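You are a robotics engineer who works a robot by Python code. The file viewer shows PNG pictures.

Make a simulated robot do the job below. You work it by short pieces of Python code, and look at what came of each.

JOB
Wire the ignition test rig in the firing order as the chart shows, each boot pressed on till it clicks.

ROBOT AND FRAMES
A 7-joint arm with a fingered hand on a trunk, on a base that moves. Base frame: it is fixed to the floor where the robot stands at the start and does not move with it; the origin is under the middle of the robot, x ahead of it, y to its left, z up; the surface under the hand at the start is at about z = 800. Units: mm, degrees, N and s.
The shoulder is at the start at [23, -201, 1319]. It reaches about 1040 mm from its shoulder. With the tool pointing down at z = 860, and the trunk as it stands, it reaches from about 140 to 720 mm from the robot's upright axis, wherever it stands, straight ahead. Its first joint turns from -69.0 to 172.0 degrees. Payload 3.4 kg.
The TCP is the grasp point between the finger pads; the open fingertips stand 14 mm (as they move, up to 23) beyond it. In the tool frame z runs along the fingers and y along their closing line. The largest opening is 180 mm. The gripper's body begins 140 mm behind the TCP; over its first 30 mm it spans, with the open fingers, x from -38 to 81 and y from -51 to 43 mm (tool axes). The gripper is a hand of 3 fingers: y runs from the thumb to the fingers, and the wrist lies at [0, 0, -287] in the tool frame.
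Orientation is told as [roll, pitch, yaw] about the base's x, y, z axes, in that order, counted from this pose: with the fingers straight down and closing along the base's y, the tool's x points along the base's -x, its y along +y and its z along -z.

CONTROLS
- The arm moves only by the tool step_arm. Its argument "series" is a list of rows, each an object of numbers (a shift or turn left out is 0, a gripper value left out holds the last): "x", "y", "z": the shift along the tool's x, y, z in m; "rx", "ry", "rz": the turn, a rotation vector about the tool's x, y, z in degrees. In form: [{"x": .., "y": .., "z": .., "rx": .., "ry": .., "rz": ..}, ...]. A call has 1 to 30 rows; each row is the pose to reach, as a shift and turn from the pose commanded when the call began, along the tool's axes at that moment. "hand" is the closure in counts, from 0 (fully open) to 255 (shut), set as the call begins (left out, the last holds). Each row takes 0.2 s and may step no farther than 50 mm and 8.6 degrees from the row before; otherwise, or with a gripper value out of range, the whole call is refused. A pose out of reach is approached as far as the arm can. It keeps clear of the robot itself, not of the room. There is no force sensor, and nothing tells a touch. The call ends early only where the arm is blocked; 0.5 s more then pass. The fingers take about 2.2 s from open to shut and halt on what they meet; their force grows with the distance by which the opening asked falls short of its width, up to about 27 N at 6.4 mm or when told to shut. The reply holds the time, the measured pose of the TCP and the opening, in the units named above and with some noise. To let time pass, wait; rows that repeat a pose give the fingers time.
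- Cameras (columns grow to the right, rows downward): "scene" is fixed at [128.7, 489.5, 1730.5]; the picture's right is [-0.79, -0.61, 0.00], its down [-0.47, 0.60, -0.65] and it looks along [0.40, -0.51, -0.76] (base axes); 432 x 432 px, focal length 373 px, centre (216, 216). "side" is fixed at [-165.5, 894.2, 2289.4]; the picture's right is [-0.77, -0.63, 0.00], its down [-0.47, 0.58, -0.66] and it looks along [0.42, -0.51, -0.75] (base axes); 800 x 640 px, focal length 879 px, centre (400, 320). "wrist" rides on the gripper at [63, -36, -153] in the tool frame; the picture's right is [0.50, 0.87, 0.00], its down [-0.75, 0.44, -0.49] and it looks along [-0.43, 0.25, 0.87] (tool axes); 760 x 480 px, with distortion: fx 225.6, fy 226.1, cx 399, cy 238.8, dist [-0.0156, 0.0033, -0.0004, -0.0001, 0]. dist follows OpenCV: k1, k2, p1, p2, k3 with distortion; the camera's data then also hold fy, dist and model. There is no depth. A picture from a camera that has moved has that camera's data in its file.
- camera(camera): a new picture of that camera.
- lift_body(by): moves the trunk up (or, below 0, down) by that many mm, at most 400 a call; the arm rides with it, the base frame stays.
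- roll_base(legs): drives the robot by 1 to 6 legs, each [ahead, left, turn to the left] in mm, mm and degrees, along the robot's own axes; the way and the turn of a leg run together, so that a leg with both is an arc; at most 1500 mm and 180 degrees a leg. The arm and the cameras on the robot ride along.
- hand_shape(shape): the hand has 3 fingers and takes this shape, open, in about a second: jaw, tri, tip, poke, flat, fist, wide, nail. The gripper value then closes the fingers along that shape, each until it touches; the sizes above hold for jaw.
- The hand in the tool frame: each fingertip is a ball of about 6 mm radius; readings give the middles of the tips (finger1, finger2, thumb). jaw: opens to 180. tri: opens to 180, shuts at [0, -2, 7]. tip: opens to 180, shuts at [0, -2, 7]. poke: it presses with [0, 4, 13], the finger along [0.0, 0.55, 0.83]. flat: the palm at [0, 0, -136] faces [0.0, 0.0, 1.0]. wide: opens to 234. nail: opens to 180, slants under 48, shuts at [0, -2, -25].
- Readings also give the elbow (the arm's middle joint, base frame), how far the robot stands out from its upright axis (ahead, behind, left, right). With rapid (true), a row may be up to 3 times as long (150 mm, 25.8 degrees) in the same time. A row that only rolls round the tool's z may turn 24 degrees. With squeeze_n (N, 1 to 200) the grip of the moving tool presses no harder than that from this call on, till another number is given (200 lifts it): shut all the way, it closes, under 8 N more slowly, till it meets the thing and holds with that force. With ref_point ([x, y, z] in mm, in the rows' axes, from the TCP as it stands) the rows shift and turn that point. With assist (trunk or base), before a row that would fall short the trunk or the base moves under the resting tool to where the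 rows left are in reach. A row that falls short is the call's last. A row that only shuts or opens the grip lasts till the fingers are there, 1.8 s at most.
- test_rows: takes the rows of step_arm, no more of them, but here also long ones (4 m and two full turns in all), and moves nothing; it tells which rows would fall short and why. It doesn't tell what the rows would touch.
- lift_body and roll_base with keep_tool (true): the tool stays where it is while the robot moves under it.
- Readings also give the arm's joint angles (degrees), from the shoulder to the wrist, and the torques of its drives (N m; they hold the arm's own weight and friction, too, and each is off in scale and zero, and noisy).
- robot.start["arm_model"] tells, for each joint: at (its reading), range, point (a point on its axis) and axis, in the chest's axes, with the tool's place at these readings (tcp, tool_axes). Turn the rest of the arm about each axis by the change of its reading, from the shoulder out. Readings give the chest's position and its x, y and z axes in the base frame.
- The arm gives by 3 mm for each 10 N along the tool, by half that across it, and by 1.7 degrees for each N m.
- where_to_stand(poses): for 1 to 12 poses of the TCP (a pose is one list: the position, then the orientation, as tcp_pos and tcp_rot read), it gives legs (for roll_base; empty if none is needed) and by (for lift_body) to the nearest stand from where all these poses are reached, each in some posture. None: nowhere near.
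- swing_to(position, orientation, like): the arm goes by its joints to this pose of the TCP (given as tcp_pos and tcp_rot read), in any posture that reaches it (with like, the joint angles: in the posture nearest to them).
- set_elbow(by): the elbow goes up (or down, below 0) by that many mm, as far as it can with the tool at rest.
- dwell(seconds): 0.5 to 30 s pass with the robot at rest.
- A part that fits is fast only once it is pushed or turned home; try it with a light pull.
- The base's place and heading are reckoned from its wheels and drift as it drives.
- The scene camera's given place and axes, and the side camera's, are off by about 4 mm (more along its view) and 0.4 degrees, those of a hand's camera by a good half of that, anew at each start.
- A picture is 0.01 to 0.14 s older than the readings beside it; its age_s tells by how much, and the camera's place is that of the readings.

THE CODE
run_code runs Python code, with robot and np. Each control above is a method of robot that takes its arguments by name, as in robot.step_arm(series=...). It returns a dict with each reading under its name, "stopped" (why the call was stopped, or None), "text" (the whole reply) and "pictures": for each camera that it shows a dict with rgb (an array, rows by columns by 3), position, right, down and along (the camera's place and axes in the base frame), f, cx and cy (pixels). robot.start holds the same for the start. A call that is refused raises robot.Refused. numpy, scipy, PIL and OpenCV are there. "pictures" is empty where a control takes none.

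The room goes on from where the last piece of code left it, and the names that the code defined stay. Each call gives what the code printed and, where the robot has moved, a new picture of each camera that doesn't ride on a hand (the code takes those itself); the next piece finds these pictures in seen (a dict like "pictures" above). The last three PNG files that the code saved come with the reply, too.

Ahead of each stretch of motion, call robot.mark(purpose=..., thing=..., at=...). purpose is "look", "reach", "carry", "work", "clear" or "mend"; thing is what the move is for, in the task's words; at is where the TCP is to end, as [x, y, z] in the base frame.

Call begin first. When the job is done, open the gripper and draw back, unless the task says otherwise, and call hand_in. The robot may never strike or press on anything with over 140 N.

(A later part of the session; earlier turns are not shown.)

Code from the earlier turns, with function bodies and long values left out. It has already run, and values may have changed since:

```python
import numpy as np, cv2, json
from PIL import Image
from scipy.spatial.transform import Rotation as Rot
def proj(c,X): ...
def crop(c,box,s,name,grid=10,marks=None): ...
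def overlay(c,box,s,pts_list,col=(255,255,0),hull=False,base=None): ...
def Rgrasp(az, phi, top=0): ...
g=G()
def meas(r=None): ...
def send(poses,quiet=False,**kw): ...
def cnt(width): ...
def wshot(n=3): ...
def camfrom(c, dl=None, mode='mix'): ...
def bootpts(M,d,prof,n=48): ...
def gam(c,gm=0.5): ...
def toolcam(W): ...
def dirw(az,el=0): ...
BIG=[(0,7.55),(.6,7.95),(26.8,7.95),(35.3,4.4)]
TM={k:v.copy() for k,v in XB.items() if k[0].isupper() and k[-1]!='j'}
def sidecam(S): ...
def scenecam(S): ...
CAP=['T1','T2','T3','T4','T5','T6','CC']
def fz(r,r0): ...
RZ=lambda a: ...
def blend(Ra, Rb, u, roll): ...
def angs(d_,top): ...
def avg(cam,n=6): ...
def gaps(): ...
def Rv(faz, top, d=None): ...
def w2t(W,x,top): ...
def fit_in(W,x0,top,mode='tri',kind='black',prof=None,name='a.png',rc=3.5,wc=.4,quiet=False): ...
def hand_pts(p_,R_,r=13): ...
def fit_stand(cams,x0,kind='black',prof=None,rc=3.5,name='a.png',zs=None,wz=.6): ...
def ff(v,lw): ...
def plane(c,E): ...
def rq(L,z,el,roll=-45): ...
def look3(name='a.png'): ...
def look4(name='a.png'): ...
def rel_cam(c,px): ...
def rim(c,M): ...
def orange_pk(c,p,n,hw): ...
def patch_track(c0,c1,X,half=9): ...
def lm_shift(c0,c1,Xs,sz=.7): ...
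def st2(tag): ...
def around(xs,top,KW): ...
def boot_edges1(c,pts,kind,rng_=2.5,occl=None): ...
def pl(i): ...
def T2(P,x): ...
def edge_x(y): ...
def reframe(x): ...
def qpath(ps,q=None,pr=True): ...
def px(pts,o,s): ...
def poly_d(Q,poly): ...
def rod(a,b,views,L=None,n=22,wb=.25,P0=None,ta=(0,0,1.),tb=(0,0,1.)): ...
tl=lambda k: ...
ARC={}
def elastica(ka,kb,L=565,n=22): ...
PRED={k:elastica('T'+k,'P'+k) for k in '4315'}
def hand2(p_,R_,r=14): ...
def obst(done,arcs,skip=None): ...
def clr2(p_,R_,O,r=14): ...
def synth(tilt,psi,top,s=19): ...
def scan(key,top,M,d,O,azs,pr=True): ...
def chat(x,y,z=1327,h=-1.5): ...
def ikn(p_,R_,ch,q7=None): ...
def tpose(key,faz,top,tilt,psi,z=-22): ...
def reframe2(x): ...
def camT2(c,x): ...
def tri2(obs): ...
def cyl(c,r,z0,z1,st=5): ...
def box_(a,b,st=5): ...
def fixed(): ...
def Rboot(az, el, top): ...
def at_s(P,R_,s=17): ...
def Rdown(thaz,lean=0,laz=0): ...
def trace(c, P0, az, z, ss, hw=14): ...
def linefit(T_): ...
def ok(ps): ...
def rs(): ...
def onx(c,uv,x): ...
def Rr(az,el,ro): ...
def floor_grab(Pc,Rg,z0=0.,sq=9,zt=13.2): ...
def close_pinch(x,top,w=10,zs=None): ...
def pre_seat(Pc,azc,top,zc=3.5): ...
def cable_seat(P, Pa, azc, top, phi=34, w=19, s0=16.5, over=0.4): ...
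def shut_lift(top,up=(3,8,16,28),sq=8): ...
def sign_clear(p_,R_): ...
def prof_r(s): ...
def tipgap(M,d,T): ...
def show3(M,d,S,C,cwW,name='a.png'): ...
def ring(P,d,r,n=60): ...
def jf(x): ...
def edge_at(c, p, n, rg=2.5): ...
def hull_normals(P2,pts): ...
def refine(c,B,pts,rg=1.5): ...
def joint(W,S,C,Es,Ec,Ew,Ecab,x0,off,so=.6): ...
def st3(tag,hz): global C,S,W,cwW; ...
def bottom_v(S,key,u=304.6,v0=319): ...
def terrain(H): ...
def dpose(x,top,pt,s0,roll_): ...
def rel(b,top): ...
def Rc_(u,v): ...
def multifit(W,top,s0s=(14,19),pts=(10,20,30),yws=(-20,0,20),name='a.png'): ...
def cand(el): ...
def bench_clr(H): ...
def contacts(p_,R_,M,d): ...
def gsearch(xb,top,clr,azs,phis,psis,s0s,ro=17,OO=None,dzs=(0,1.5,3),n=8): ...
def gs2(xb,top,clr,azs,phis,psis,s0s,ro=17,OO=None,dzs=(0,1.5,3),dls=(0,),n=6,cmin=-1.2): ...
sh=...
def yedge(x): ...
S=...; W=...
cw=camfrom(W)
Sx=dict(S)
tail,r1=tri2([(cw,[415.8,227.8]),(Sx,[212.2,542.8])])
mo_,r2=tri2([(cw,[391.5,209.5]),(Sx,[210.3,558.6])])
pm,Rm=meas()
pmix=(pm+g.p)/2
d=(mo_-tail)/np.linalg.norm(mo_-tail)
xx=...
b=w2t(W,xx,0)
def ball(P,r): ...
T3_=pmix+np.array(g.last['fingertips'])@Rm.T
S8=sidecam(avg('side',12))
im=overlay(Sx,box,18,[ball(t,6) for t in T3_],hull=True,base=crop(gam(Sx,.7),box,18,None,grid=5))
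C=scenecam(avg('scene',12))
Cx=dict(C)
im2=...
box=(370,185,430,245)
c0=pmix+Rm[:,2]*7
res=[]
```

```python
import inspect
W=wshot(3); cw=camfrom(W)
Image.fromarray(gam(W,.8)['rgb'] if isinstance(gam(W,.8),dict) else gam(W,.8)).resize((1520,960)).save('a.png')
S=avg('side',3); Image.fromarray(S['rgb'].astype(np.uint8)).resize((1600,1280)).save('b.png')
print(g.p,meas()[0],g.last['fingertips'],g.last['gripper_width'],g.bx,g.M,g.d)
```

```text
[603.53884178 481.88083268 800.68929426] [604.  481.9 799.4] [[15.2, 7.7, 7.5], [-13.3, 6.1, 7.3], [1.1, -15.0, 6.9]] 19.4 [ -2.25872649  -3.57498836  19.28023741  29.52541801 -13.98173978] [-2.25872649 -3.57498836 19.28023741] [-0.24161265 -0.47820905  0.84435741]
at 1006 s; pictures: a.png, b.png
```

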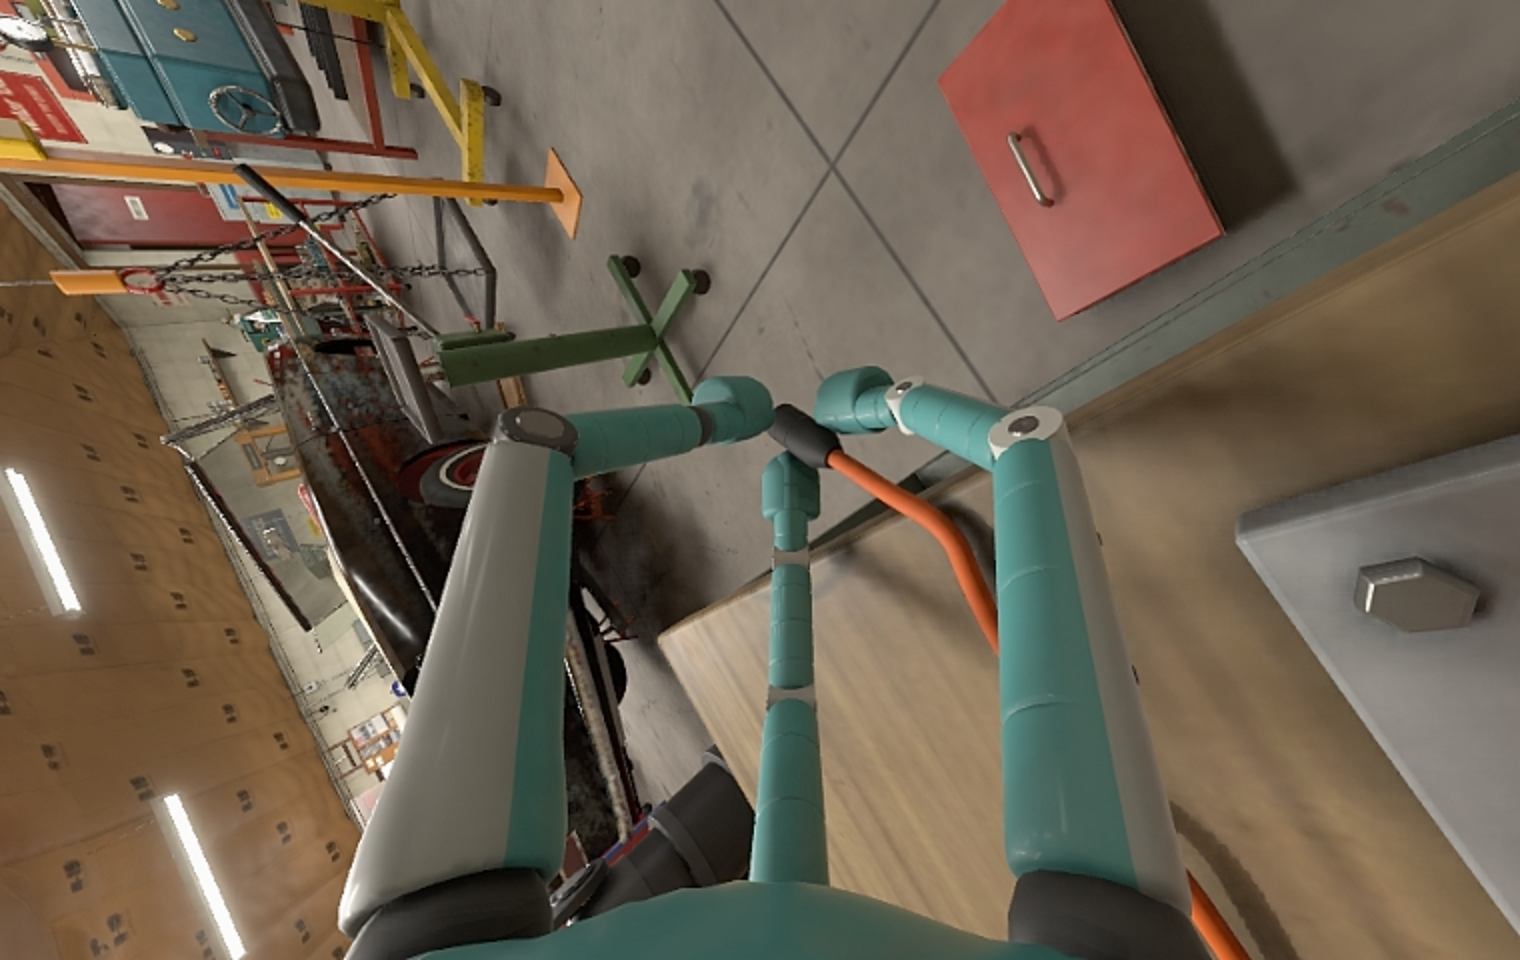

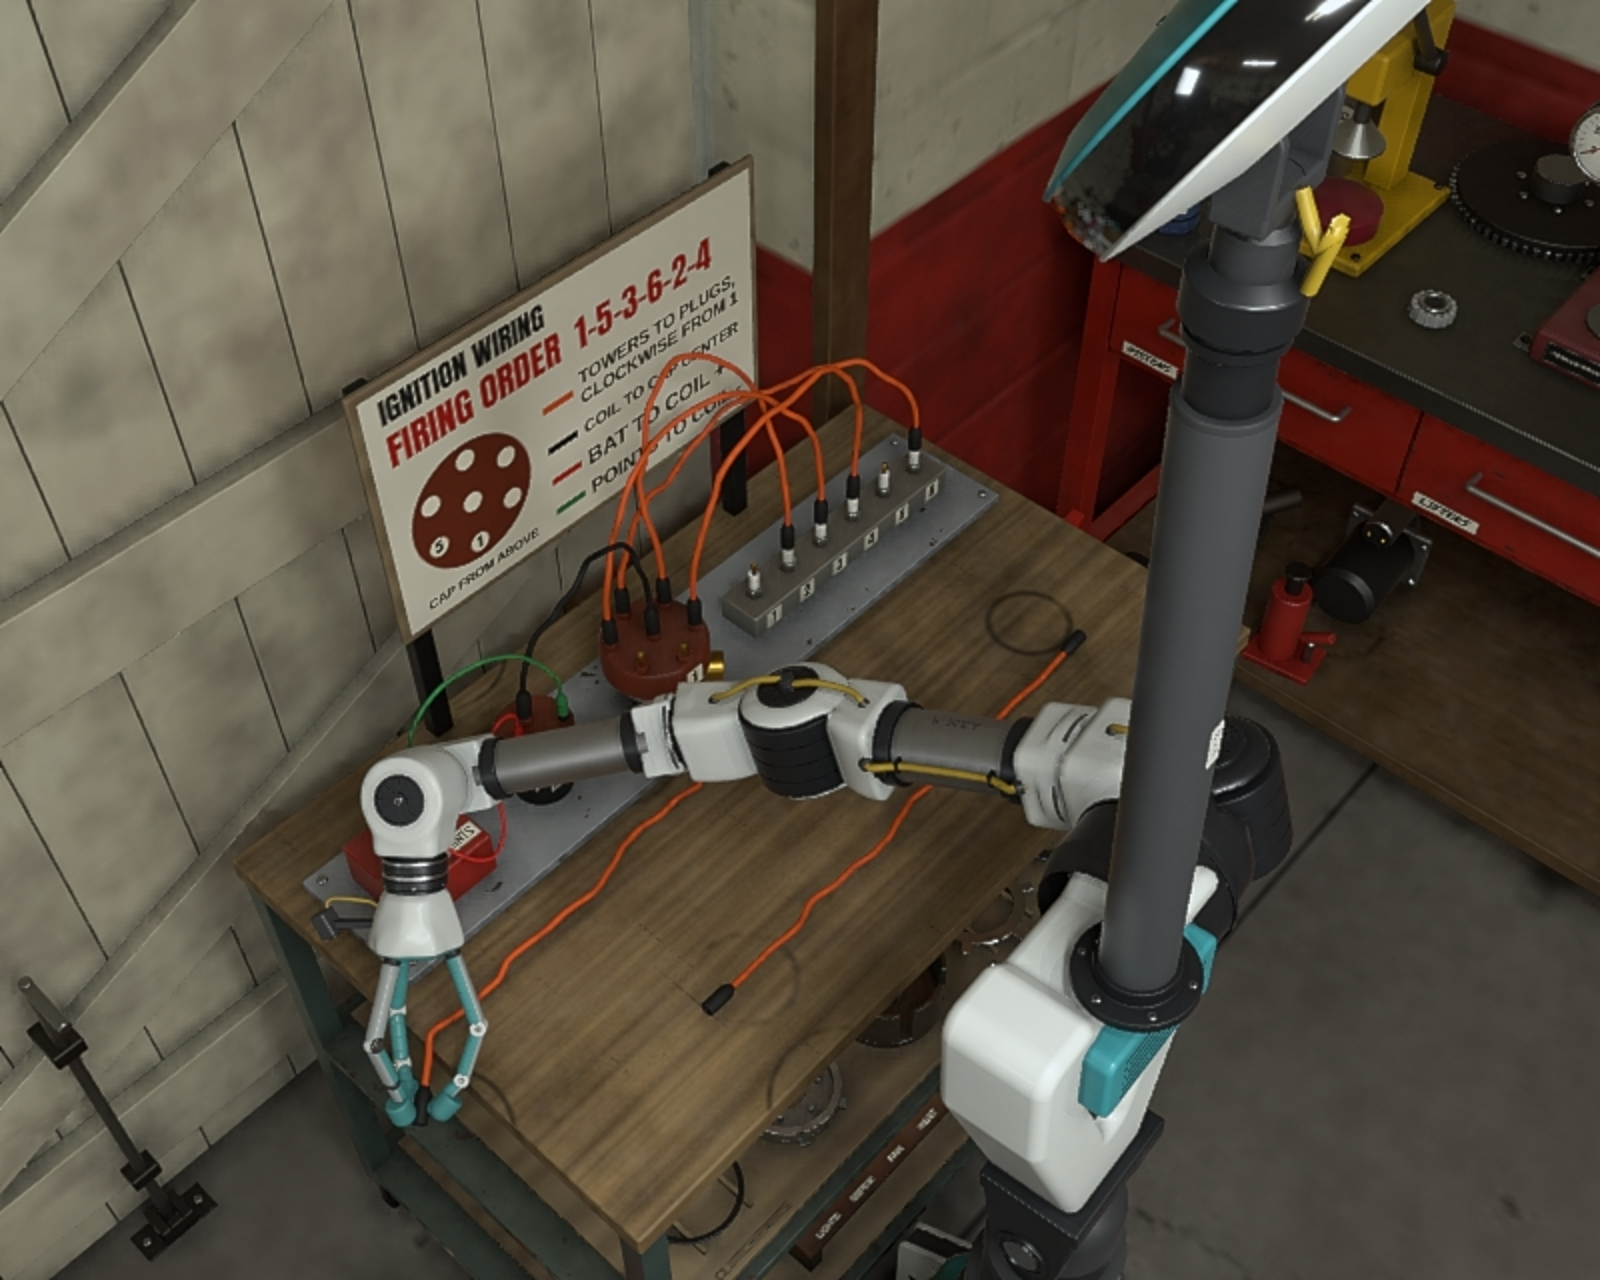

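```python
what="spark plug lead for cylinder 1, cap end"
cc=g.p+g.R[:,2]*7
R1=Rgrasp(122,60,0)@RZ(30); c1=cc-dirw(122)*2.6-[0,0,10]
ps=[]
for u in (.3,.65,1,1):
    R_=blend(g.R,R1,u,0); c_=cc+(c1-cc)*u; ps.append((c_-R_[:,2]*7,R_))
    print(bench_clr(hand_pts(ps[-1][0]+np.array([.5,0,-1.3]),R_,15.5)).min().round(1),end=' ')
r0=g.last
if ok(ps):
    robot.mark(purpose="reach",thing=what,at=list(ps[-1][0].round()))
    send(ps,quiet=True)
    W=wshot(3); print('F',fz(g.last,r0).round(1),'err',(W['tp']-W['cp']).round(1),'w',g.last['gripper_width'])
    fit_in(W,g.bx,0,'pinch',name='a.png'); print(gaps(),(W['tR']@g.d).round(2)); rel(g.bx,0)
    crop(gam(W,.7),(330,130,520,320),5,'b.png',grid=0)
    S=avg('side',3); crop(gam(S,.8),(160,500,280,590),9,'c.png',grid=0)
```

```text
3.7 3.2 2.8 2.8 F [-1.5  1.1 -1.5] err [-1.1 -0.7 -0.7] w 19.5
mouth [-5.17 -3.47 23.7 ] pitch,yaw [ 34.6 -15.2] n 49 6 rms 0.16 s [24.1 16.1  8.7] dist [12.9 12.9 19.5] under [ 21. -27.]
[186.  96.  78.] [-0.45  0.81 -0.38]
s [24.1 16.1  8.7] up [ 2.2 -0.9 19.5] side [-12.7  12.9  -0.7]
at 1007 s; pictures: scene, side, a.png, b.png, c.png
```

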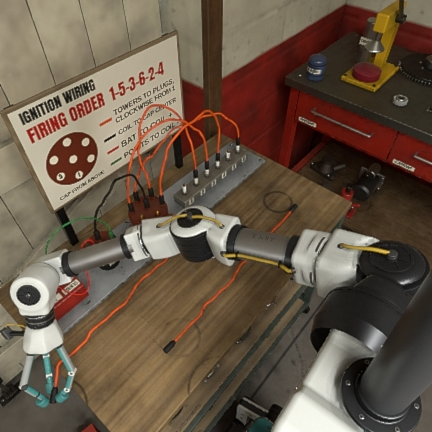

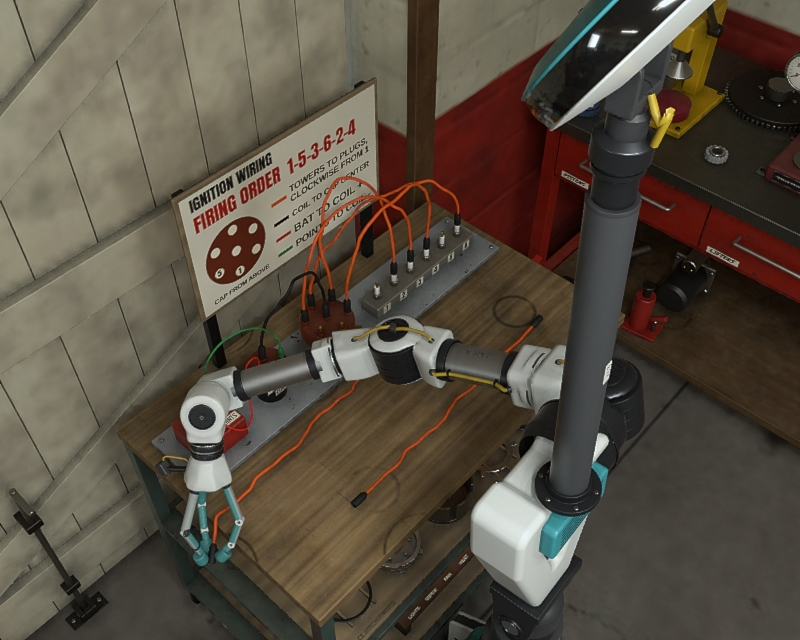

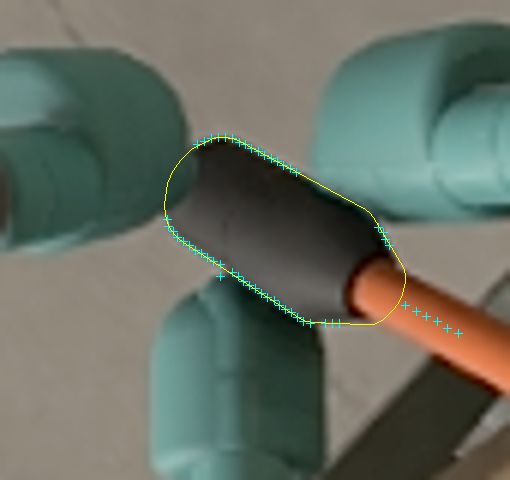

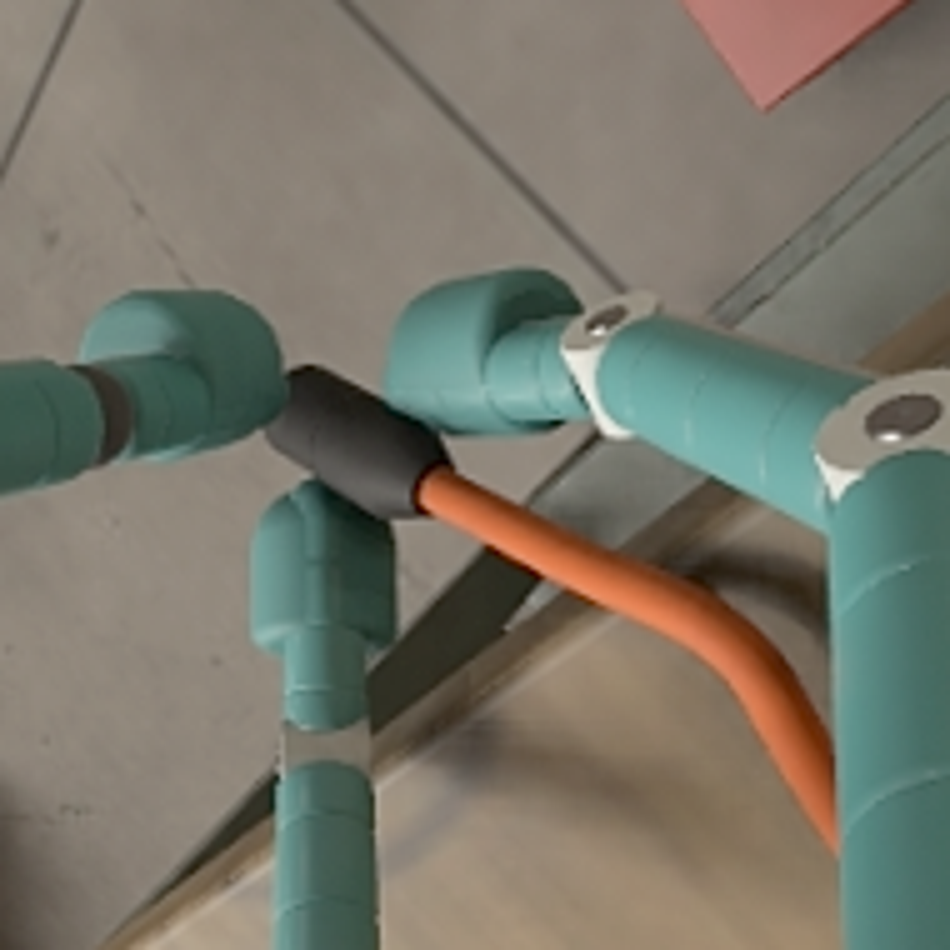

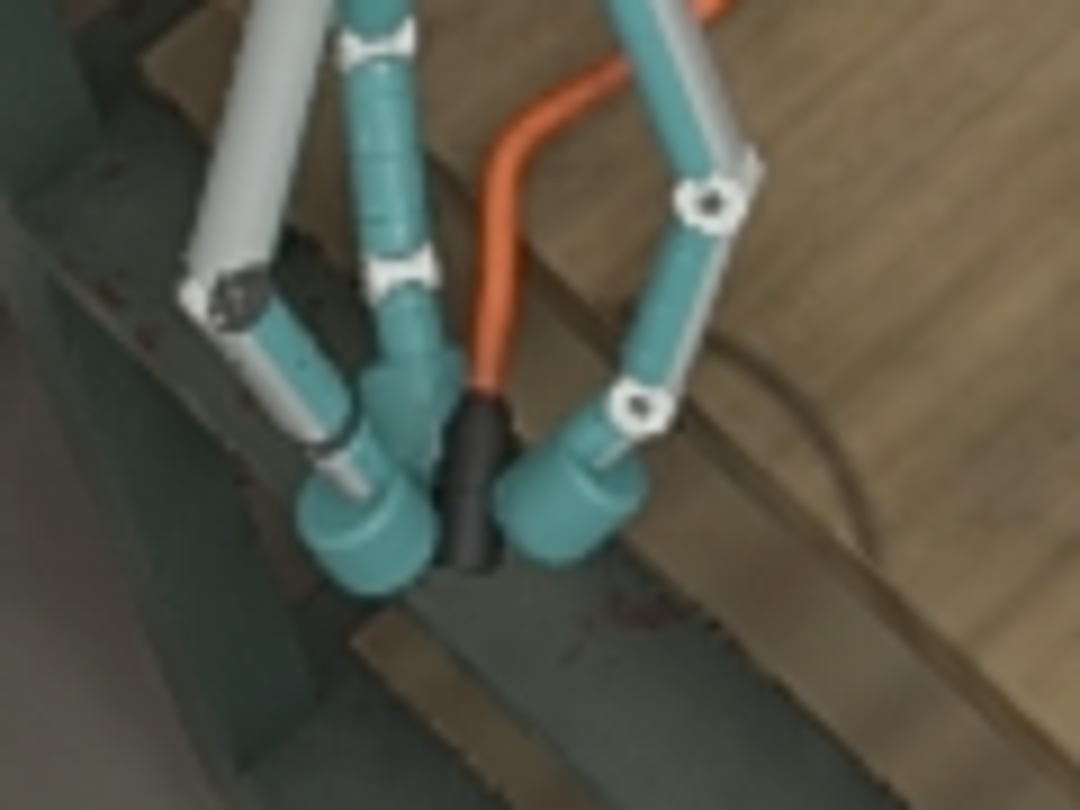

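```python
W=wshot(5); g.Wc=W
for x0 in ([-2.3,-3.6,19.3,29.5,-14],[-2,-5,17,30,-14],[-4,-3,22,33,-14]):
    fit_in(W,np.array(x0,float),0,'free',name='a.png'); print(gaps(),(W['tR']@g.d).round(2)); rel(g.bx,0)
```

```text
mouth [-5.16 -3.49 23.65] pitch,yaw [ 34.7 -15.2] n 51 6 rms 0.18 s [24.1 16.1  8.6] dist [12.9 12.9 19.4] under [ 21. -27.]
[186.  96.  78.] [-0.45  0.81 -0.38]
s [24.1 16.1  8.6] up [ 2.2 -0.9 19.4] side [-12.7  12.9  -0.7]
mouth [-5.15 -3.49 23.65] pitch,yaw [ 34.7 -15.2] n 51 6 rms 0.18 s [24.1 16.1  8.6] dist [12.9 12.9 19.4] under [ 21. -27.]
[186.  96.  78.] [-0.45  0.81 -0.38]
s [24.1 16.1  8.6] up [ 2.2 -0.9 19.4] side [-12.7  12.9  -0.7]
mouth [-5.16 -3.49 23.68] pitch,yaw [ 34.7 -15.2] n 51 6 rms 0.18 s [24.1 16.1  8.6] dist [12.9 12.9 19.5] under [ 21. -27.]
[186.  96.  78.] [-0.45  0.81 -0.38]
s [24.1 16.1  8.6] up [ 2.2 -0.9 19.5] side [-12.7  12.9  -0.7]
at 1007 s; pictures: a.png
```

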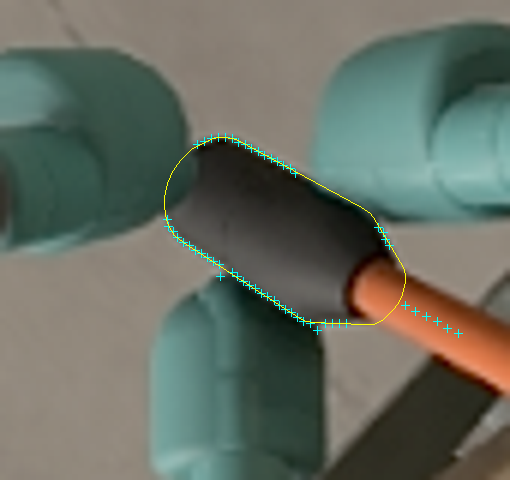

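```python
S=avg('side',8); cs=sidecam(S)
pm,Rm=meas(); tp=pm+np.array(g.last['fingertips'])@Rm.T
box=(185,525,240,575); sc=20
def sph(c_,r):
    u=np.random.RandomState(0).randn(400,3); u/=np.linalg.norm(u,axis=1)[:,None]; return c_+u*r
base=crop(gam(cs,.6),box,sc,None,grid=0,marks=proj(cs,tp))
im=overlay(cs,box,sc,[bootpts(pm+Rm@g.M,Rm@g.d,BIG)]+[sph(t,6) for t in tp],hull=True,base=base); Image.fromarray(im).save('a.png')
print(proj(cs,tp).round(1),tp.round(1),(pm+Rm@g.M).round(1))
```

```text
[[209.  550.2]
 [218.8 555.4]
 [204.9 557.8]] [[613.9 477.1 777.6]
 [588.1 476.2 785.2]
 [602.6 496.3 791.1]] [591.8 492.5 773.1]
at 1007 s; pictures: a.png
```

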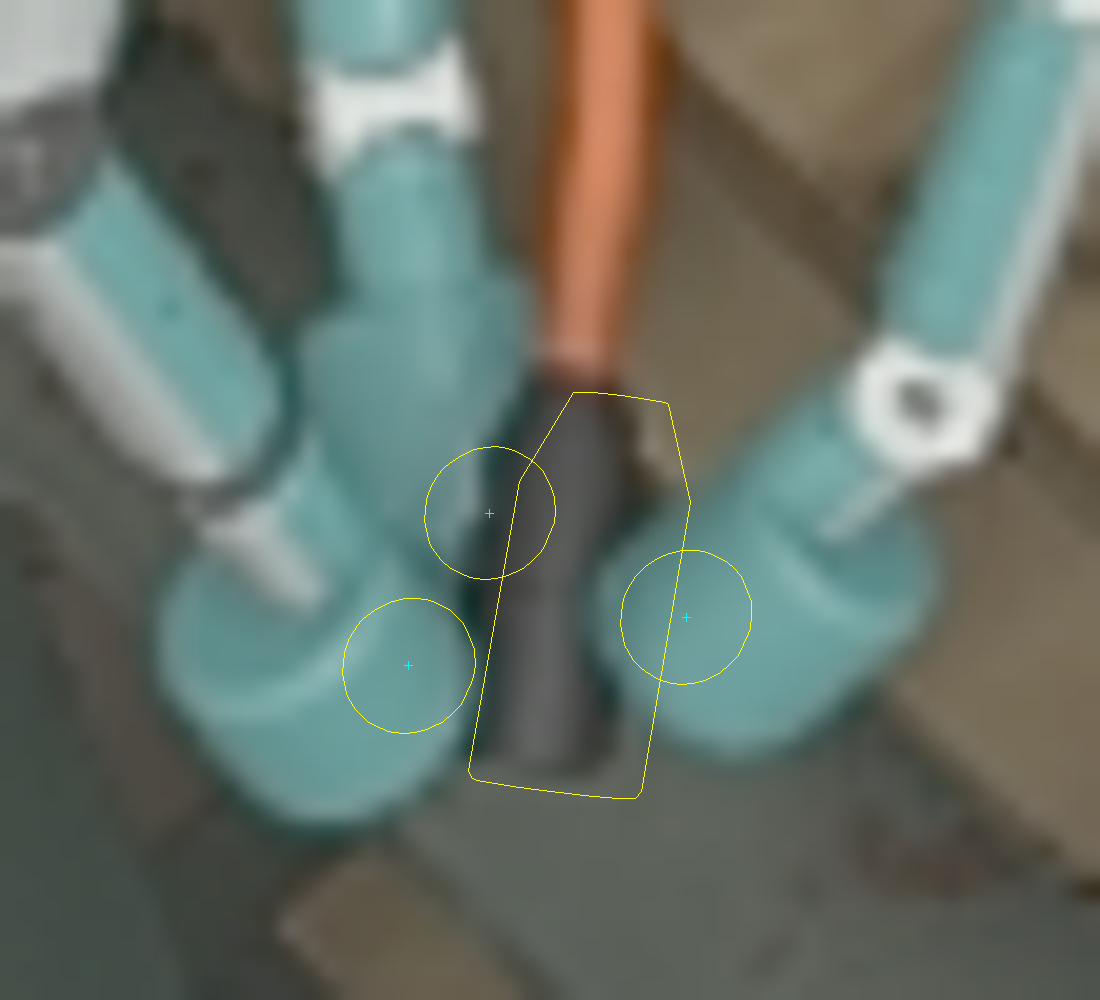

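```python
robot.mark(purpose="reach",thing=what,at=list(g.p.round()))
send([(g.p,g.R)]*2,hand=cnt(26),quiet=True)
W=wshot(4); g.Wc=W; cw=camfrom(W); S=avg('side',8); cs=sidecam(S)
print(g.last['fingertips'],g.last['gripper_width'])
crop(gam(W,.7),(330,130,520,320),5,'b.png',grid=0); crop(gam(S,.7),(160,500,280,590),9,'c.png',grid=0)
```

```text
[[17.2, 9.6, 7.5], [-14.5, 7.0, 6.4], [0.3, -18.5, 6.4]] 25.2
at 1008 s; pictures: scene, side, b.png, c.png
```

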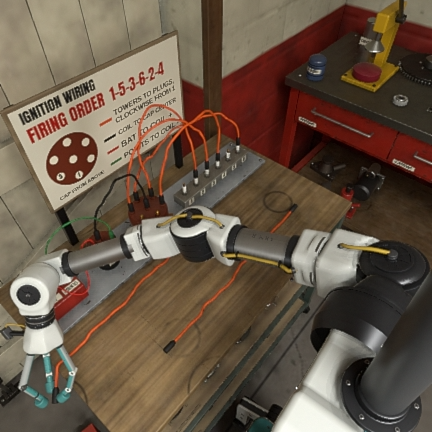

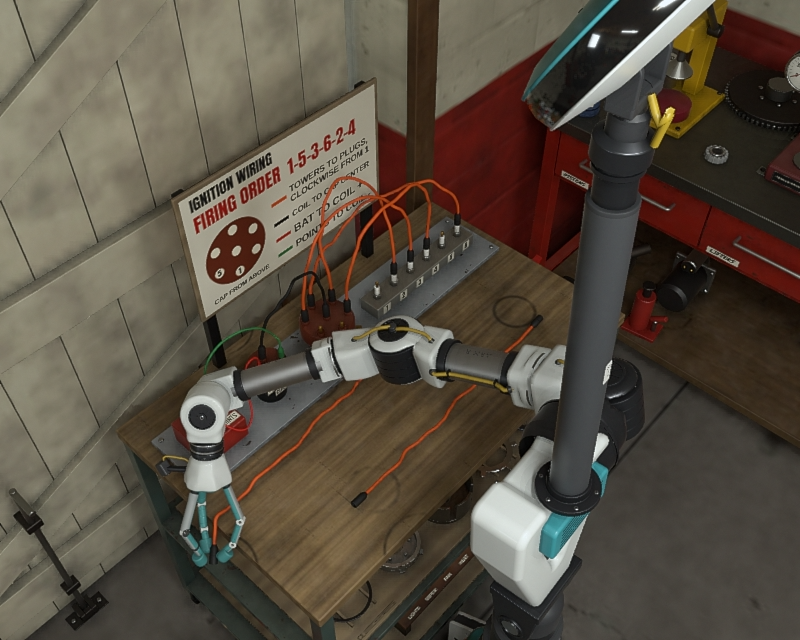

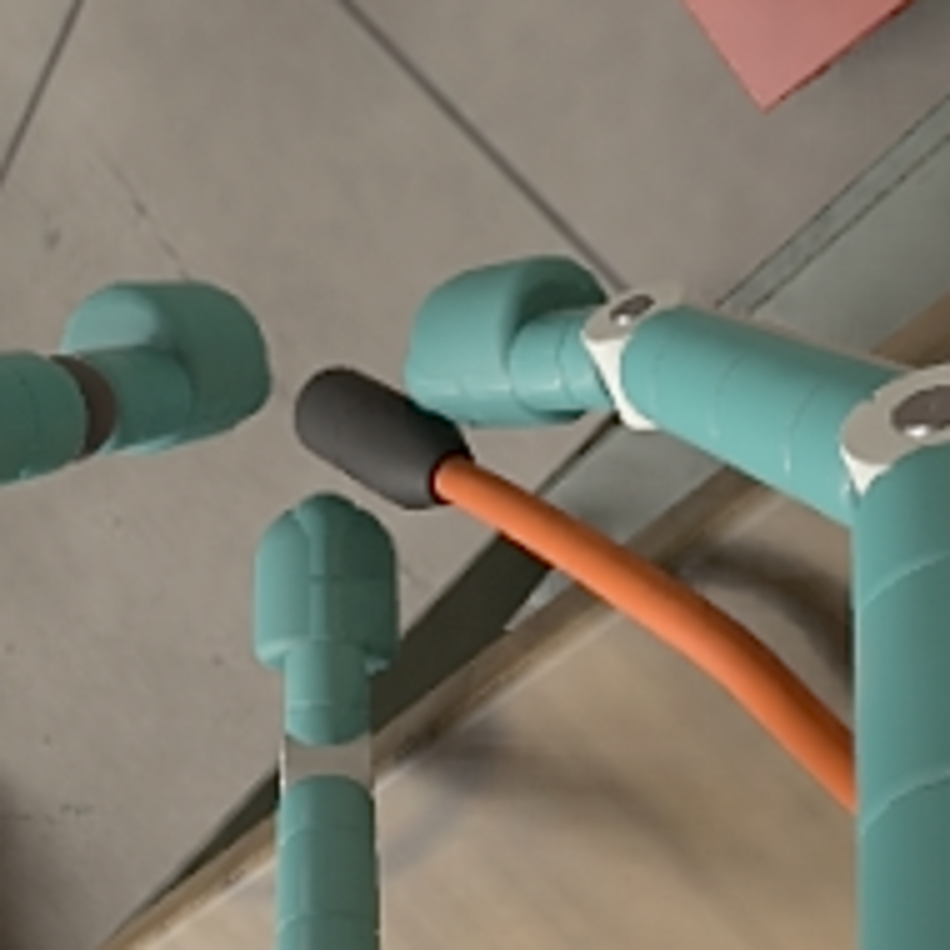

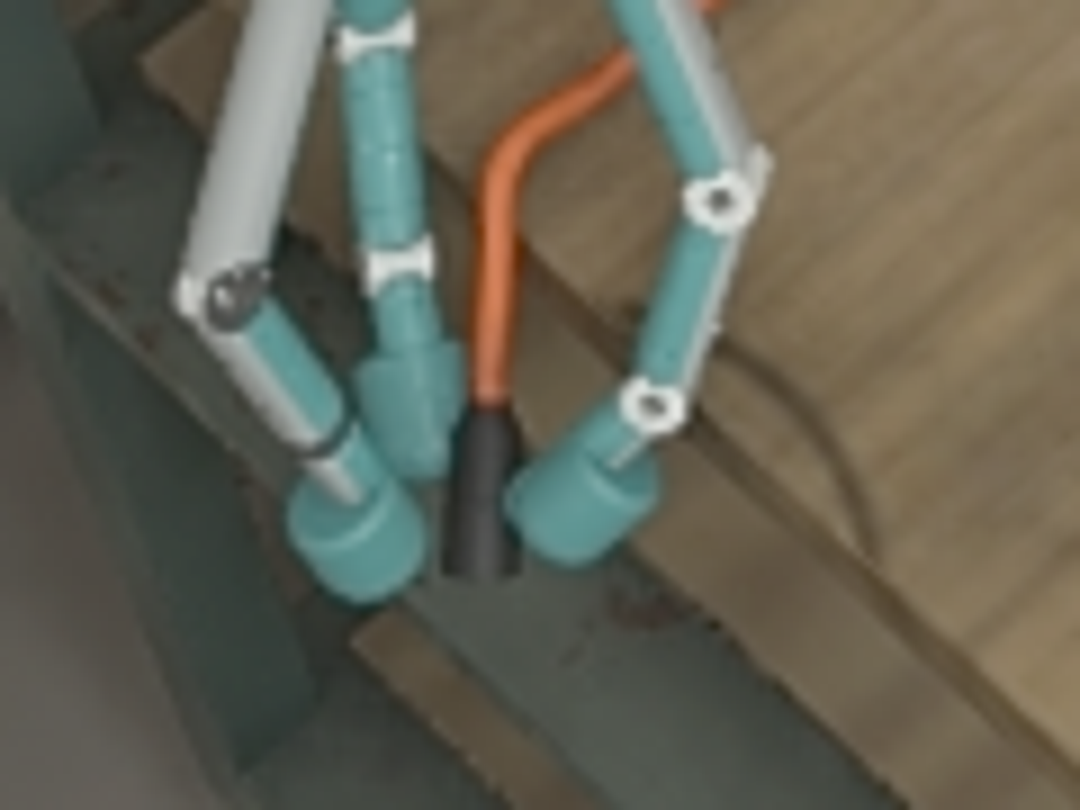

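```python
pm,Rm=meas(); cs2=dict(cs); cs2['cx']-=.85; cs2['cy']-=.5
x0=np.r_[pm+Rm@g.M+[0,0,-6],120,-33]
xa=fit_stand([cw],x0,wz=0,name='a.png')
xb=fit_stand([cw,cs2],xa,wz=0,name='b.png')
for x in (xa,xb):
    b=w2t(W,x,0); print(b.round(1)); rel(b,0)
print(np.array(cw['position']).round(1),(pm+Rm@np.array(toolcam(W)['position'])).round(1))
```

```text
mouth [591.6 489.9 766.8] az,el [124.4 -28.1] tail [609.2 464.2 783.5] [57]
mouth [591.9 489.7 767.2] az,el [124.8 -28.5] tail [609.6 464.2 784. ] [57, 11]
[ -4.4   2.2  28.3  27.2 -17.1]
s [27.3 17.8 11. ] up [ 5.   3.3 28.4] side [-13.6  16.7   2.7]
[ -4.3   2.2  27.9  26.7 -17.2]
s [27.  17.4 10.8] up [ 4.6  2.9 28.1] side [-13.6  16.7   2.7]
[704.4 451.5 921. ] [703.8 451.  920.6]
at 1008 s; pictures: a.png, b.png
```

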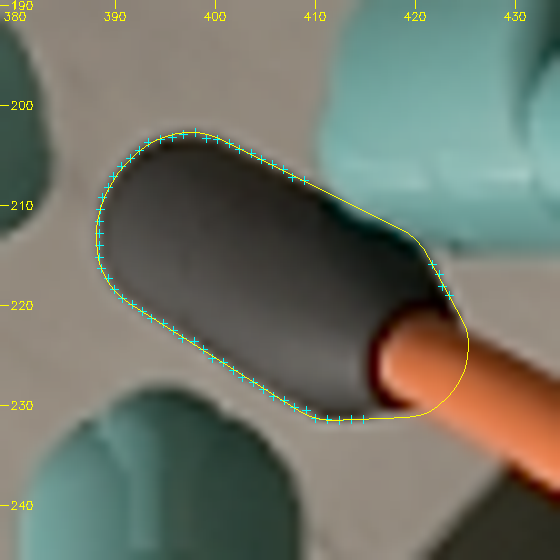

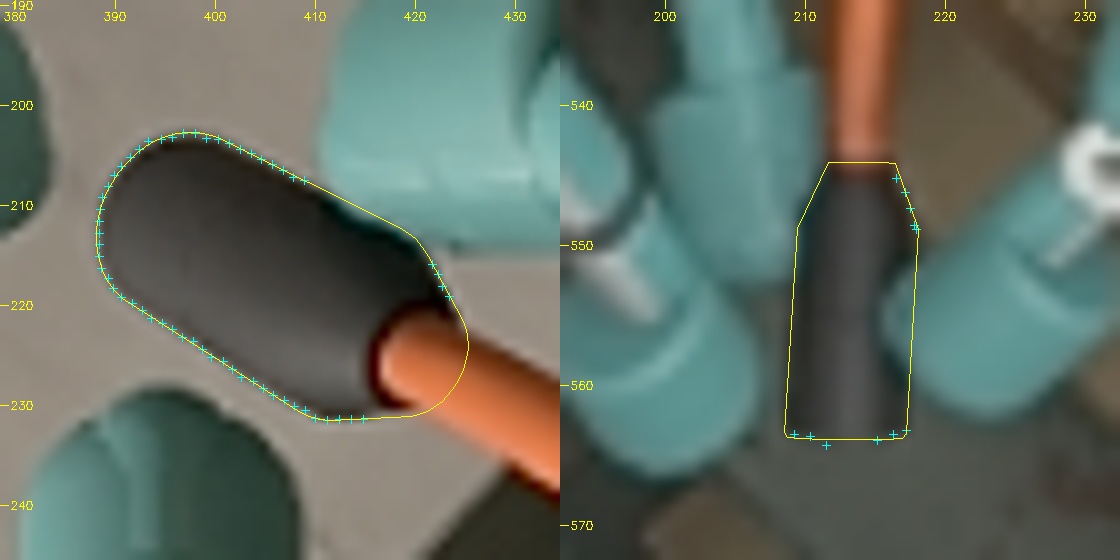

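```python
xb=(xa+xb)/2; xbE=xb.copy()
res=gs2(xb,0,bench_clr,(110,118,125,132),(52,58,64,70),(0,15,30,45,60),(13,15,17),ro=17,dzs=(0,),n=14,cmin=1.5)
```

```text
at 1008 s; pictures: none, as the robot has not moved
```

```python
M,d=xb[:3],dirw(xb[3],xb[4]); out=[]
for az in (95,105,115,125,135):
  for phi in (52,58,64,70,76):
    for psi in (-15,0,15,30,45,60):
      for s0 in (13,15):
        R_=Rgrasp(az,phi,0)@RZ(psi); p_=M-d*s0-R_[:,2]*7; H=hand_pts(p_,R_,17.5); c=bench_clr(H); ct=contacts(p_,R_,M,d)
        if ct is None: continue
        out.append((round(c.min(),1),az,phi,psi,s0,round(np.linalg.norm(p_-287*R_[:,2]-sh)),round(ct[2].max()),ct[0].round(1).tolist(),ct[1].round().tolist(),round(np.degrees(np.arccos(R_[:,2]@d))),int(H[c.argmin(),4])))
out=[o for o in out if o[6]<140 and min(o[8])>3 and o[5]<738]
out.sort(key=lambda o:-o[0])
for o in out[:25]: print(o)
```

```text
(np.float64(1.7), 115, 76, 30, 13, 666, 135, [18.0, 12.8, 15.2], [26.0, 11.0, 5.0], 48, 0)
(np.float64(1.4), 135, 76, 45, 15, 690, 132, [17.0, 12.8, 16.2], [26.0, 15.0, 5.0], 48, 1)
(np.float64(0.9), 115, 76, 30, 15, 666, 135, [17.8, 12.8, 15.2], [27.0, 13.0, 7.0], 48, 0)
(np.float64(0.7), 135, 70, 45, 13, 699, 128, [15.8, 12.8, 15.5], [22.0, 13.0, 4.0], 42, 1)
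(np.float64(-0.2), 135, 70, 45, 15, 699, 128, [15.8, 12.8, 15.5], [24.0, 15.0, 6.0], 42, 1)
(np.float64(-1.2), 125, 76, 45, 13, 678, 136, [18.2, 13.0, 15.0], [26.0, 11.0, 5.0], 48, 0)
(np.float64(-1.5), 105, 76, 15, 13, 655, 135, [17.8, 12.8, 15.8], [25.0, 12.0, 4.0], 49, 1)
(np.float64(-1.9), 125, 76, 45, 15, 678, 136, [18.0, 13.0, 15.0], [28.0, 13.0, 7.0], 48, 0)
(np.float64(-1.9), 135, 64, 45, 13, 709, 126, [14.8, 12.8, 15.0], [21.0, 13.0, 5.0], 36, 0)
(np.float64(-2.0), 95, 76, 15, 13, 644, 138, [19.2, 13.2, 14.8], [27.0, 10.0, 6.0], 50, 0)
(np.float64(-2.2), 105, 76, 15, 15, 654, 135, [17.8, 12.8, 15.8], [27.0, 14.0, 6.0], 49, 1)
(np.float64(-2.6), 135, 64, 45, 15, 709, 126, [14.8, 12.8, 14.8], [23.0, 15.0, 7.0], 36, 0)
(np.float64(-2.7), 95, 76, 15, 15, 643, 138, [18.5, 13.2, 14.8], [29.0, 12.0, 8.0], 50, 0)
(np.float64(-2.9), 115, 70, 30, 13, 665, 132, [16.5, 12.8, 14.8], [24.0, 11.0, 6.0], 42, 0)
(np.float64(-2.9), 125, 76, 30, 15, 678, 131, [16.5, 12.8, 16.8], [26.0, 15.0, 4.0], 48, 1)
(np.float64(-3.4), 135, 76, 60, 13, 691, 137, [18.5, 13.0, 14.8], [26.0, 10.0, 6.0], 48, 0)
(np.float64(-3.8), 115, 70, 30, 15, 665, 132, [16.5, 12.8, 14.8], [26.0, 13.0, 8.0], 42, 0)
(np.float64(-4.3), 135, 76, 60, 15, 690, 137, [18.2, 13.0, 14.8], [28.0, 12.0, 8.0], 48, 0)
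(np.float64(-4.6), 105, 70, 15, 13, 648, 132, [16.8, 12.8, 15.0], [24.0, 11.0, 5.0], 43, 1)
(np.float64(-4.7), 125, 70, 30, 13, 682, 128, [15.5, 12.8, 15.8], [22.0, 13.0, 4.0], 42, 1)
(np.float64(-5.0), 125, 70, 30, 15, 682, 128, [15.5, 12.8, 15.8], [24.0, 15.0, 6.0], 42, 1)
(np.float64(-5.3), 105, 76, 30, 13, 655, 138, [19.0, 13.2, 14.2], [27.0, 9.0, 7.0], 49, 0)
(np.float64(-5.3), 125, 70, 45, 13, 682, 132, [16.5, 13.0, 14.5], [24.0, 11.0, 6.0], 42, 0)
(np.float64(-5.6), 105, 76, 30, 15, 654, 138, [18.5, 13.2, 14.2], [29.0, 11.0, 9.0], 49, 0)
(np.float64(-5.7), 105, 70, 15, 15, 648, 132, [16.8, 12.8, 15.0], [26.0, 13.0, 7.0], 43, 1)
at 1008 s; pictures: none, as the robot has not moved
```

```python
from scipy.optimize import minimize
def cand(v,xb=xb,top=0):
    az,phi,psi,s0,du,dl=v; M,d=xb[:3],dirw(xb[3],xb[4]); R_=Rgrasp(az,phi,top)@RZ(psi); la=dirw(xb[3]-90); up=np.cross(la,d)
    return M-d*s0+up*du+la*dl-R_[:,2]*7,R_
def ev(v,ro=17.5):
    p_,R_=cand(v); H=hand_pts(p_,R_,ro); c=bench_clr(H); ct=contacts(p_,R_,M,d)
    if ct is None: return None
    return c.min(),ct,np.degrees(np.arccos(R_[:,2]@d)),H[c.argmin()],c.argmin()
def cost(v,pmax):
    e=ev(v)
    if e is None: return 1e3
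    c,ct,pt,_,_=e
    return -c+2*max(0,ct[2].max()-134)+2*max(0,pt-pmax)+3*max(0,5-ct[1].min())+3*max(0,ct[1].max()-25)+3*max(0,ct[0].max()-17.2)
for pmax in (34,38,42,46):
    best=None
    for az,psi in ((110,20),(122,32),(135,45),(148,55)):
        r=minimize(cost,[az,28+pmax-2,psi,14,1,0],args=(pmax,),method='Nelder-Mead',options=dict(maxfev=350,initial_simplex=np.array([az,28+pmax-2,psi,14,1,0])+np.vstack([np.zeros(6),np.diag([6,3,6,1,1,1])])))
        e=ev(r.x); print(pmax,r.x.round(1),round(r.fun,1),'clr',round(e[0],1),e[1][0].round(1),e[1][1].round(),e[1][2].round(),round(e[2]),e[3].round(),e[4],round(np.linalg.norm(cand(r.x)[0]-287*cand(r.x)[1][:,2]-sh)))
```

```text
34 [110.   60.7  20.6  15.1   1.9  -0. ] 6.6 clr -6.6 [17.  12.8 12.2] [24. 13. 10.] [134. 114. 112.] 34 [563. 443. 800.   8.   1.] 64 655
34 [133.6  61.8  41.6  11.5  -0.2   2.2] 2.0 clr -2.0 [13. 15. 13.] [18. 12.  5.] [134. 132.  94.] 34 [571. 448. 802.   8.   1.] 62 712
34 [150.6  56.9  56.9  12.7   0.7   0.2] -0.5 clr 0.5 [14.2 13.  14.2] [18. 15.  5.] [134. 115. 111.] 34 [578. 451. 803.   9.   1.] 60 761
34 [151.6  56.4  57.7  12.9   1.   -0.2] -0.5 clr 0.6 [14.8 12.5 14.5] [18. 15.  5.] [134. 111. 115.] 34 [678. 440. 803.   9.   0.] 26 764
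38 [118.3  65.8  29.7  11.    0.3   2.2] 1.6 clr -1.6 [14.2 15.  12.5] [19. 10.  5.] [134. 133.  93.] 38 [653. 440. 804.   8.   0.] 20 674
38 [127.5  66.3  38.   11.7  -0.    2.1] 0.2 clr -0.2 [13.8 14.8 13. ] [19. 11.  5.] [134. 134.  92.] 38 [567. 450. 802.   8.   1.] 62 692
38 [133.8  65.9  44.1  12.7  -0.2   2.1] -0.5 clr 0.5 [13.5 14.8 13.2] [20. 13.  6.] [134. 134.  92.] 38 [658. 442. 802.   8.   0.] 20 705
38 [159.   57.7  66.4  14.   -1.3   2.1] -3.3 clr 3.3 [11.5 15.5 15. ] [19. 17.  5.] [133. 134.  93.] 38 [681. 443. 804.   9.   0.] 26 779
42 [111.4  69.6  24.4  11.4   0.8   1.5] -0.0 clr 0.0 [16.2 14.2 12.8] [22.  9.  5.] [134. 131.  95.] 42 [561. 451. 802.   8.   1.] 64 660
42 [123.7  70.3  36.1  12.3   0.8   0.8] -1.2 clr 1.2 [16.5 13.5 13.8] [23. 11.  5.] [134. 126. 100.] 42 [649. 443. 803.   8.   0.] 18 680
42 [133.7  70.   45.3  13.7   0.9   0.3] -1.9 clr 1.9 [16.8 13.  14.2] [24. 13.  6.] [134. 123. 103.] 42 [651. 444. 803.   8.   0.] 18 697
42 [151.   66.7  61.3  14.2   0.5   0.2] -3.7 clr 3.7 [15.8 12.8 15.2] [23. 15.  5.] [134. 122. 104.] 42 [660. 445. 803.   8.   0.] 20 733
46 [109.5  73.6  23.6  12.1   0.7   1.4] -2.0 clr 2.1 [17.2 14.2 13.2] [24. 10.  5.] [134. 132.  94.] 46 [560. 453. 803.   8.   1.] 64 659
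46 [121.   74.3  34.5  13.4   0.4   1.5] -2.9 clr 2.9 [16.5 14.2 13.8] [24. 12.  6.] [134. 134.  92.] 46 [647. 444. 805.   8.   0.] 17 675
46 [143.5  73.2  55.9  13.9  -0.1   1.2] -4.8 clr 4.8 [15.8 14.  14.8] [24. 14.  5.] [134. 134.  92.] 46 [569. 456. 804.   8.   1.] 61 707
46 [145.8  72.9  58.1  14.3   0.    1. ] -4.8 clr 4.8 [15.8 13.8 15. ] [24. 14.  5.] [134. 133.  93.] 46 [569. 455. 805.   8.   1.] 61 711
at 1008 s; pictures: none, as the robot has not moved
```

```python
v=[143,68,54,14,.5,.3]; e=ev(v); print(round(e[0],1),e[1][0],e[1][1].round(),e[1][2].round(),round(e[2]))
pN,RN=cand(v); Mt,dt=RN.T@(M-pN),RN.T@d; print(Mt.round(1),angs(dt,0))
pm,Rm=meas(); c_a=pm+Rm[:,2]*7; c_b=pN+RN[:,2]*7; print((c_b-c_a).round(1),np.degrees(Rot.from_matrix(RN@Rm.T).magnitude()).round(1))
def boot_clr(H,M,d):
    s=-(H[:,:3]-M)@d; sc=np.clip(s,0,80); r=np.interp(sc,[0,27,35,35.1,80],[7.3,7.6,5,3.5,3.5]); return np.linalg.norm(H[:,:3]-(M-np.outer(sc,d)),axis=1)-r-H[:,3]
for u in (0,.2,.4,.6,.8,1):
    R_=blend(Rm,RN,u,0); p_=c_a+(c_b-c_a)*u-R_[:,2]*7; H=hand_pts(p_,R_,18.3); b=boot_clr(H,M,d)
    print(u,bench_clr(H).min().round(1),[b[H[:,4]==i].min().round(1) for i in range(3)])
print({k:TM[k].round(1) for k in CAP},list(ARC))
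OT=obst(g.done,dict(ARC,D=PRED['4']),skip='T1')
for faz in range(100,260,12):
    R_=Rv(faz,0,dt); p_=TM['T1']-[0,0,11.3]-R_@Mt
    print(faz,clr2(p_,R_,OT,14)[:3],round(np.linalg.norm(p_-287*R_[:,2]-sh)))
```

```text
2.2 [15.75 13.   15.  ] [23. 14.  5.] [133. 124. 103.] 41
[-4.5 -7.6 17.9] (np.float64(37.431725810003485), np.float64(-18.626244440653405))
[ -2.3  -2.9 -10.7] 13.2
0 1.1 [np.float64(-0.9), np.float64(4.6), np.float64(13.9)]
0.2 1.2 [np.float64(-1.1), np.float64(4.4), np.float64(11.5)]
0.4 1.3 [np.float64(-1.0), np.float64(4.2), np.float64(9.1)]
0.6 1.6 [np.float64(-0.5), np.float64(4.2), np.float64(6.8)]
0.8 1.7 [np.float64(0.2), np.float64(4.4), np.float64(4.4)]
1 1.9 [np.float64(1.2), np.float64(4.6), np.float64(2.2)]
{'T1': array([684.3, -22.3, 918.7]), 'T2': array([748. , -68.4, 918.6]), 'T3': array([757.1,   9.4, 918.7]), 'T4': array([702.4, -64.4, 918.8]), 'T5': array([711.5,  14.6, 918.6]), 'T6': array([775.4, -32.5, 918.6]), 'CC': array([729.7, -27.6, 918.8])} ['A', 'C', 'K', 'G', 'F', 'R']
100 [(13.7, 'CC', '1', 937), (17.0, 'aK', '1', 950), (23.8, 'T5', 't', 916)] 466
112 [(15.6, 'CC', '1', 937), (19.8, 'aK', '1', 942), (25.6, 'T4', '2', 922)] 439
124 [(18.1, 'CC', '1', 937), (20.7, 'T4', '2', 928), (22.3, 'aK', '1', 942)] 422
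136 [(15.6, 'T4', '2', 928), (20.9, 'CC', '1', 937), (22.7, 'aD', '2', 942)] 416
148 [(10.3, 'T4', '2', 931), (16.4, 'aD', '2', 942), (24.0, 'CC', '1', 937)] 422
160 [(3.9, 'T4', '2', 934), (10.1, 'aD', '2', 942), (26.7, 'T5', '1', 916)] 440
172 [(-2.5, 'T4', '2', 937), (2.8, 'aD', '2', 942), (25.5, 'CC', '2', 922)] 467
184 [(-9.2, 'T4', '2', 937), (-5.3, 'aD', '2', 942), (20.7, 'CC', '2', 928)] 501
196 [(-9.9, 'T4', '2', 937), (-8.4, 'aD', '2', 946), (15.5, 'CC', '2', 928)] 539
208 [(-2.1, 'T4', '2', 937), (-0.2, 'aD', '2', 950), (10.3, 'CC', '2', 931)] 579
220 [(3.8, 'CC', '2', 934), (6.2, 'T4', '2', 937), (9.0, 'aD', '2', 954)] 620
232 [(-25.0, 'aD', 'p', 1134), (-2.5, 'CC', '2', 937), (-0.3, 'aA', '2', 974)] 658
244 [(-31.8, 'aF', 'p', 1116), (-26.0, 'aD', 'p', 1133), (-9.6, 'aA', 'p', 1119)] 694
256 [(-29.7, 'aF', 'p', 1124), (-21.2, 'aA', 'p', 1137), (-10.0, 'CC', '2', 937)] 725
at 1008 s; pictures: none, as the robot has not moved
```

```python
la=dirw(xb[3]-90); off=(g.p+g.R[:,2]*7)-c_a; print(off.round(1)); dR=g.R@Rm.T
ps=[]
for u,l in ((.2,1.2),(.5,1.8),(.8,1.4),(1,.8),(1,.8)):
    R_=blend(g.R,RN,u,0); ps.append((c_a+(c_b-c_a)*u+la*l+off*.7-R_[:,2]*7,R_))
r0=g.last
if ok(ps):
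    robot.mark(purpose="reach",thing=what,at=list(ps[-1][0].round()))
    send(ps,quiet=True)
    W=wshot(4); g.Wc=W; cw=camfrom(W); print('F',fz(g.last,r0).round(1),'err',(W['tp']-W['cp']).round(1),'w',g.last['gripper_width'],g.last['joint angles'])
    S=avg('side',8); cs=sidecam(S); cs2=dict(cs); cs2['cx']-=.85; cs2['cy']-=.5
    x=fit_stand([cw,cs2],xb,wz=0,name='a.png'); b=w2t(W,x,0); print(b.round(1)); rel(b,0)
    crop(gam(W,.7),(330,130,520,320),5,'b.png',grid=0); crop(gam(S,.7),(160,500,280,590),9,'c.png',grid=0)
```

```text
[1.1 0.6 0.7]
F [0.5 0.5 1.6] err [ 0.7 -0.1 -1.2] w 25.2 [79.7, -14.5, -99.4, 28.9, -69.5, 80.8, -52.5]
mouth [590.2 483.8 748.8] az,el [104.5 -38.7] tail [597.1 457.1 770.9] [30, 11]
[-2.2  3.4 34.1 35.9  1.2]
s [24.8 24.7  9.6] up [10.3 12.  33.9] side [-20.   12.1  -3.2]
at 1009 s; pictures: scene, side, a.png, b.png, c.png
```

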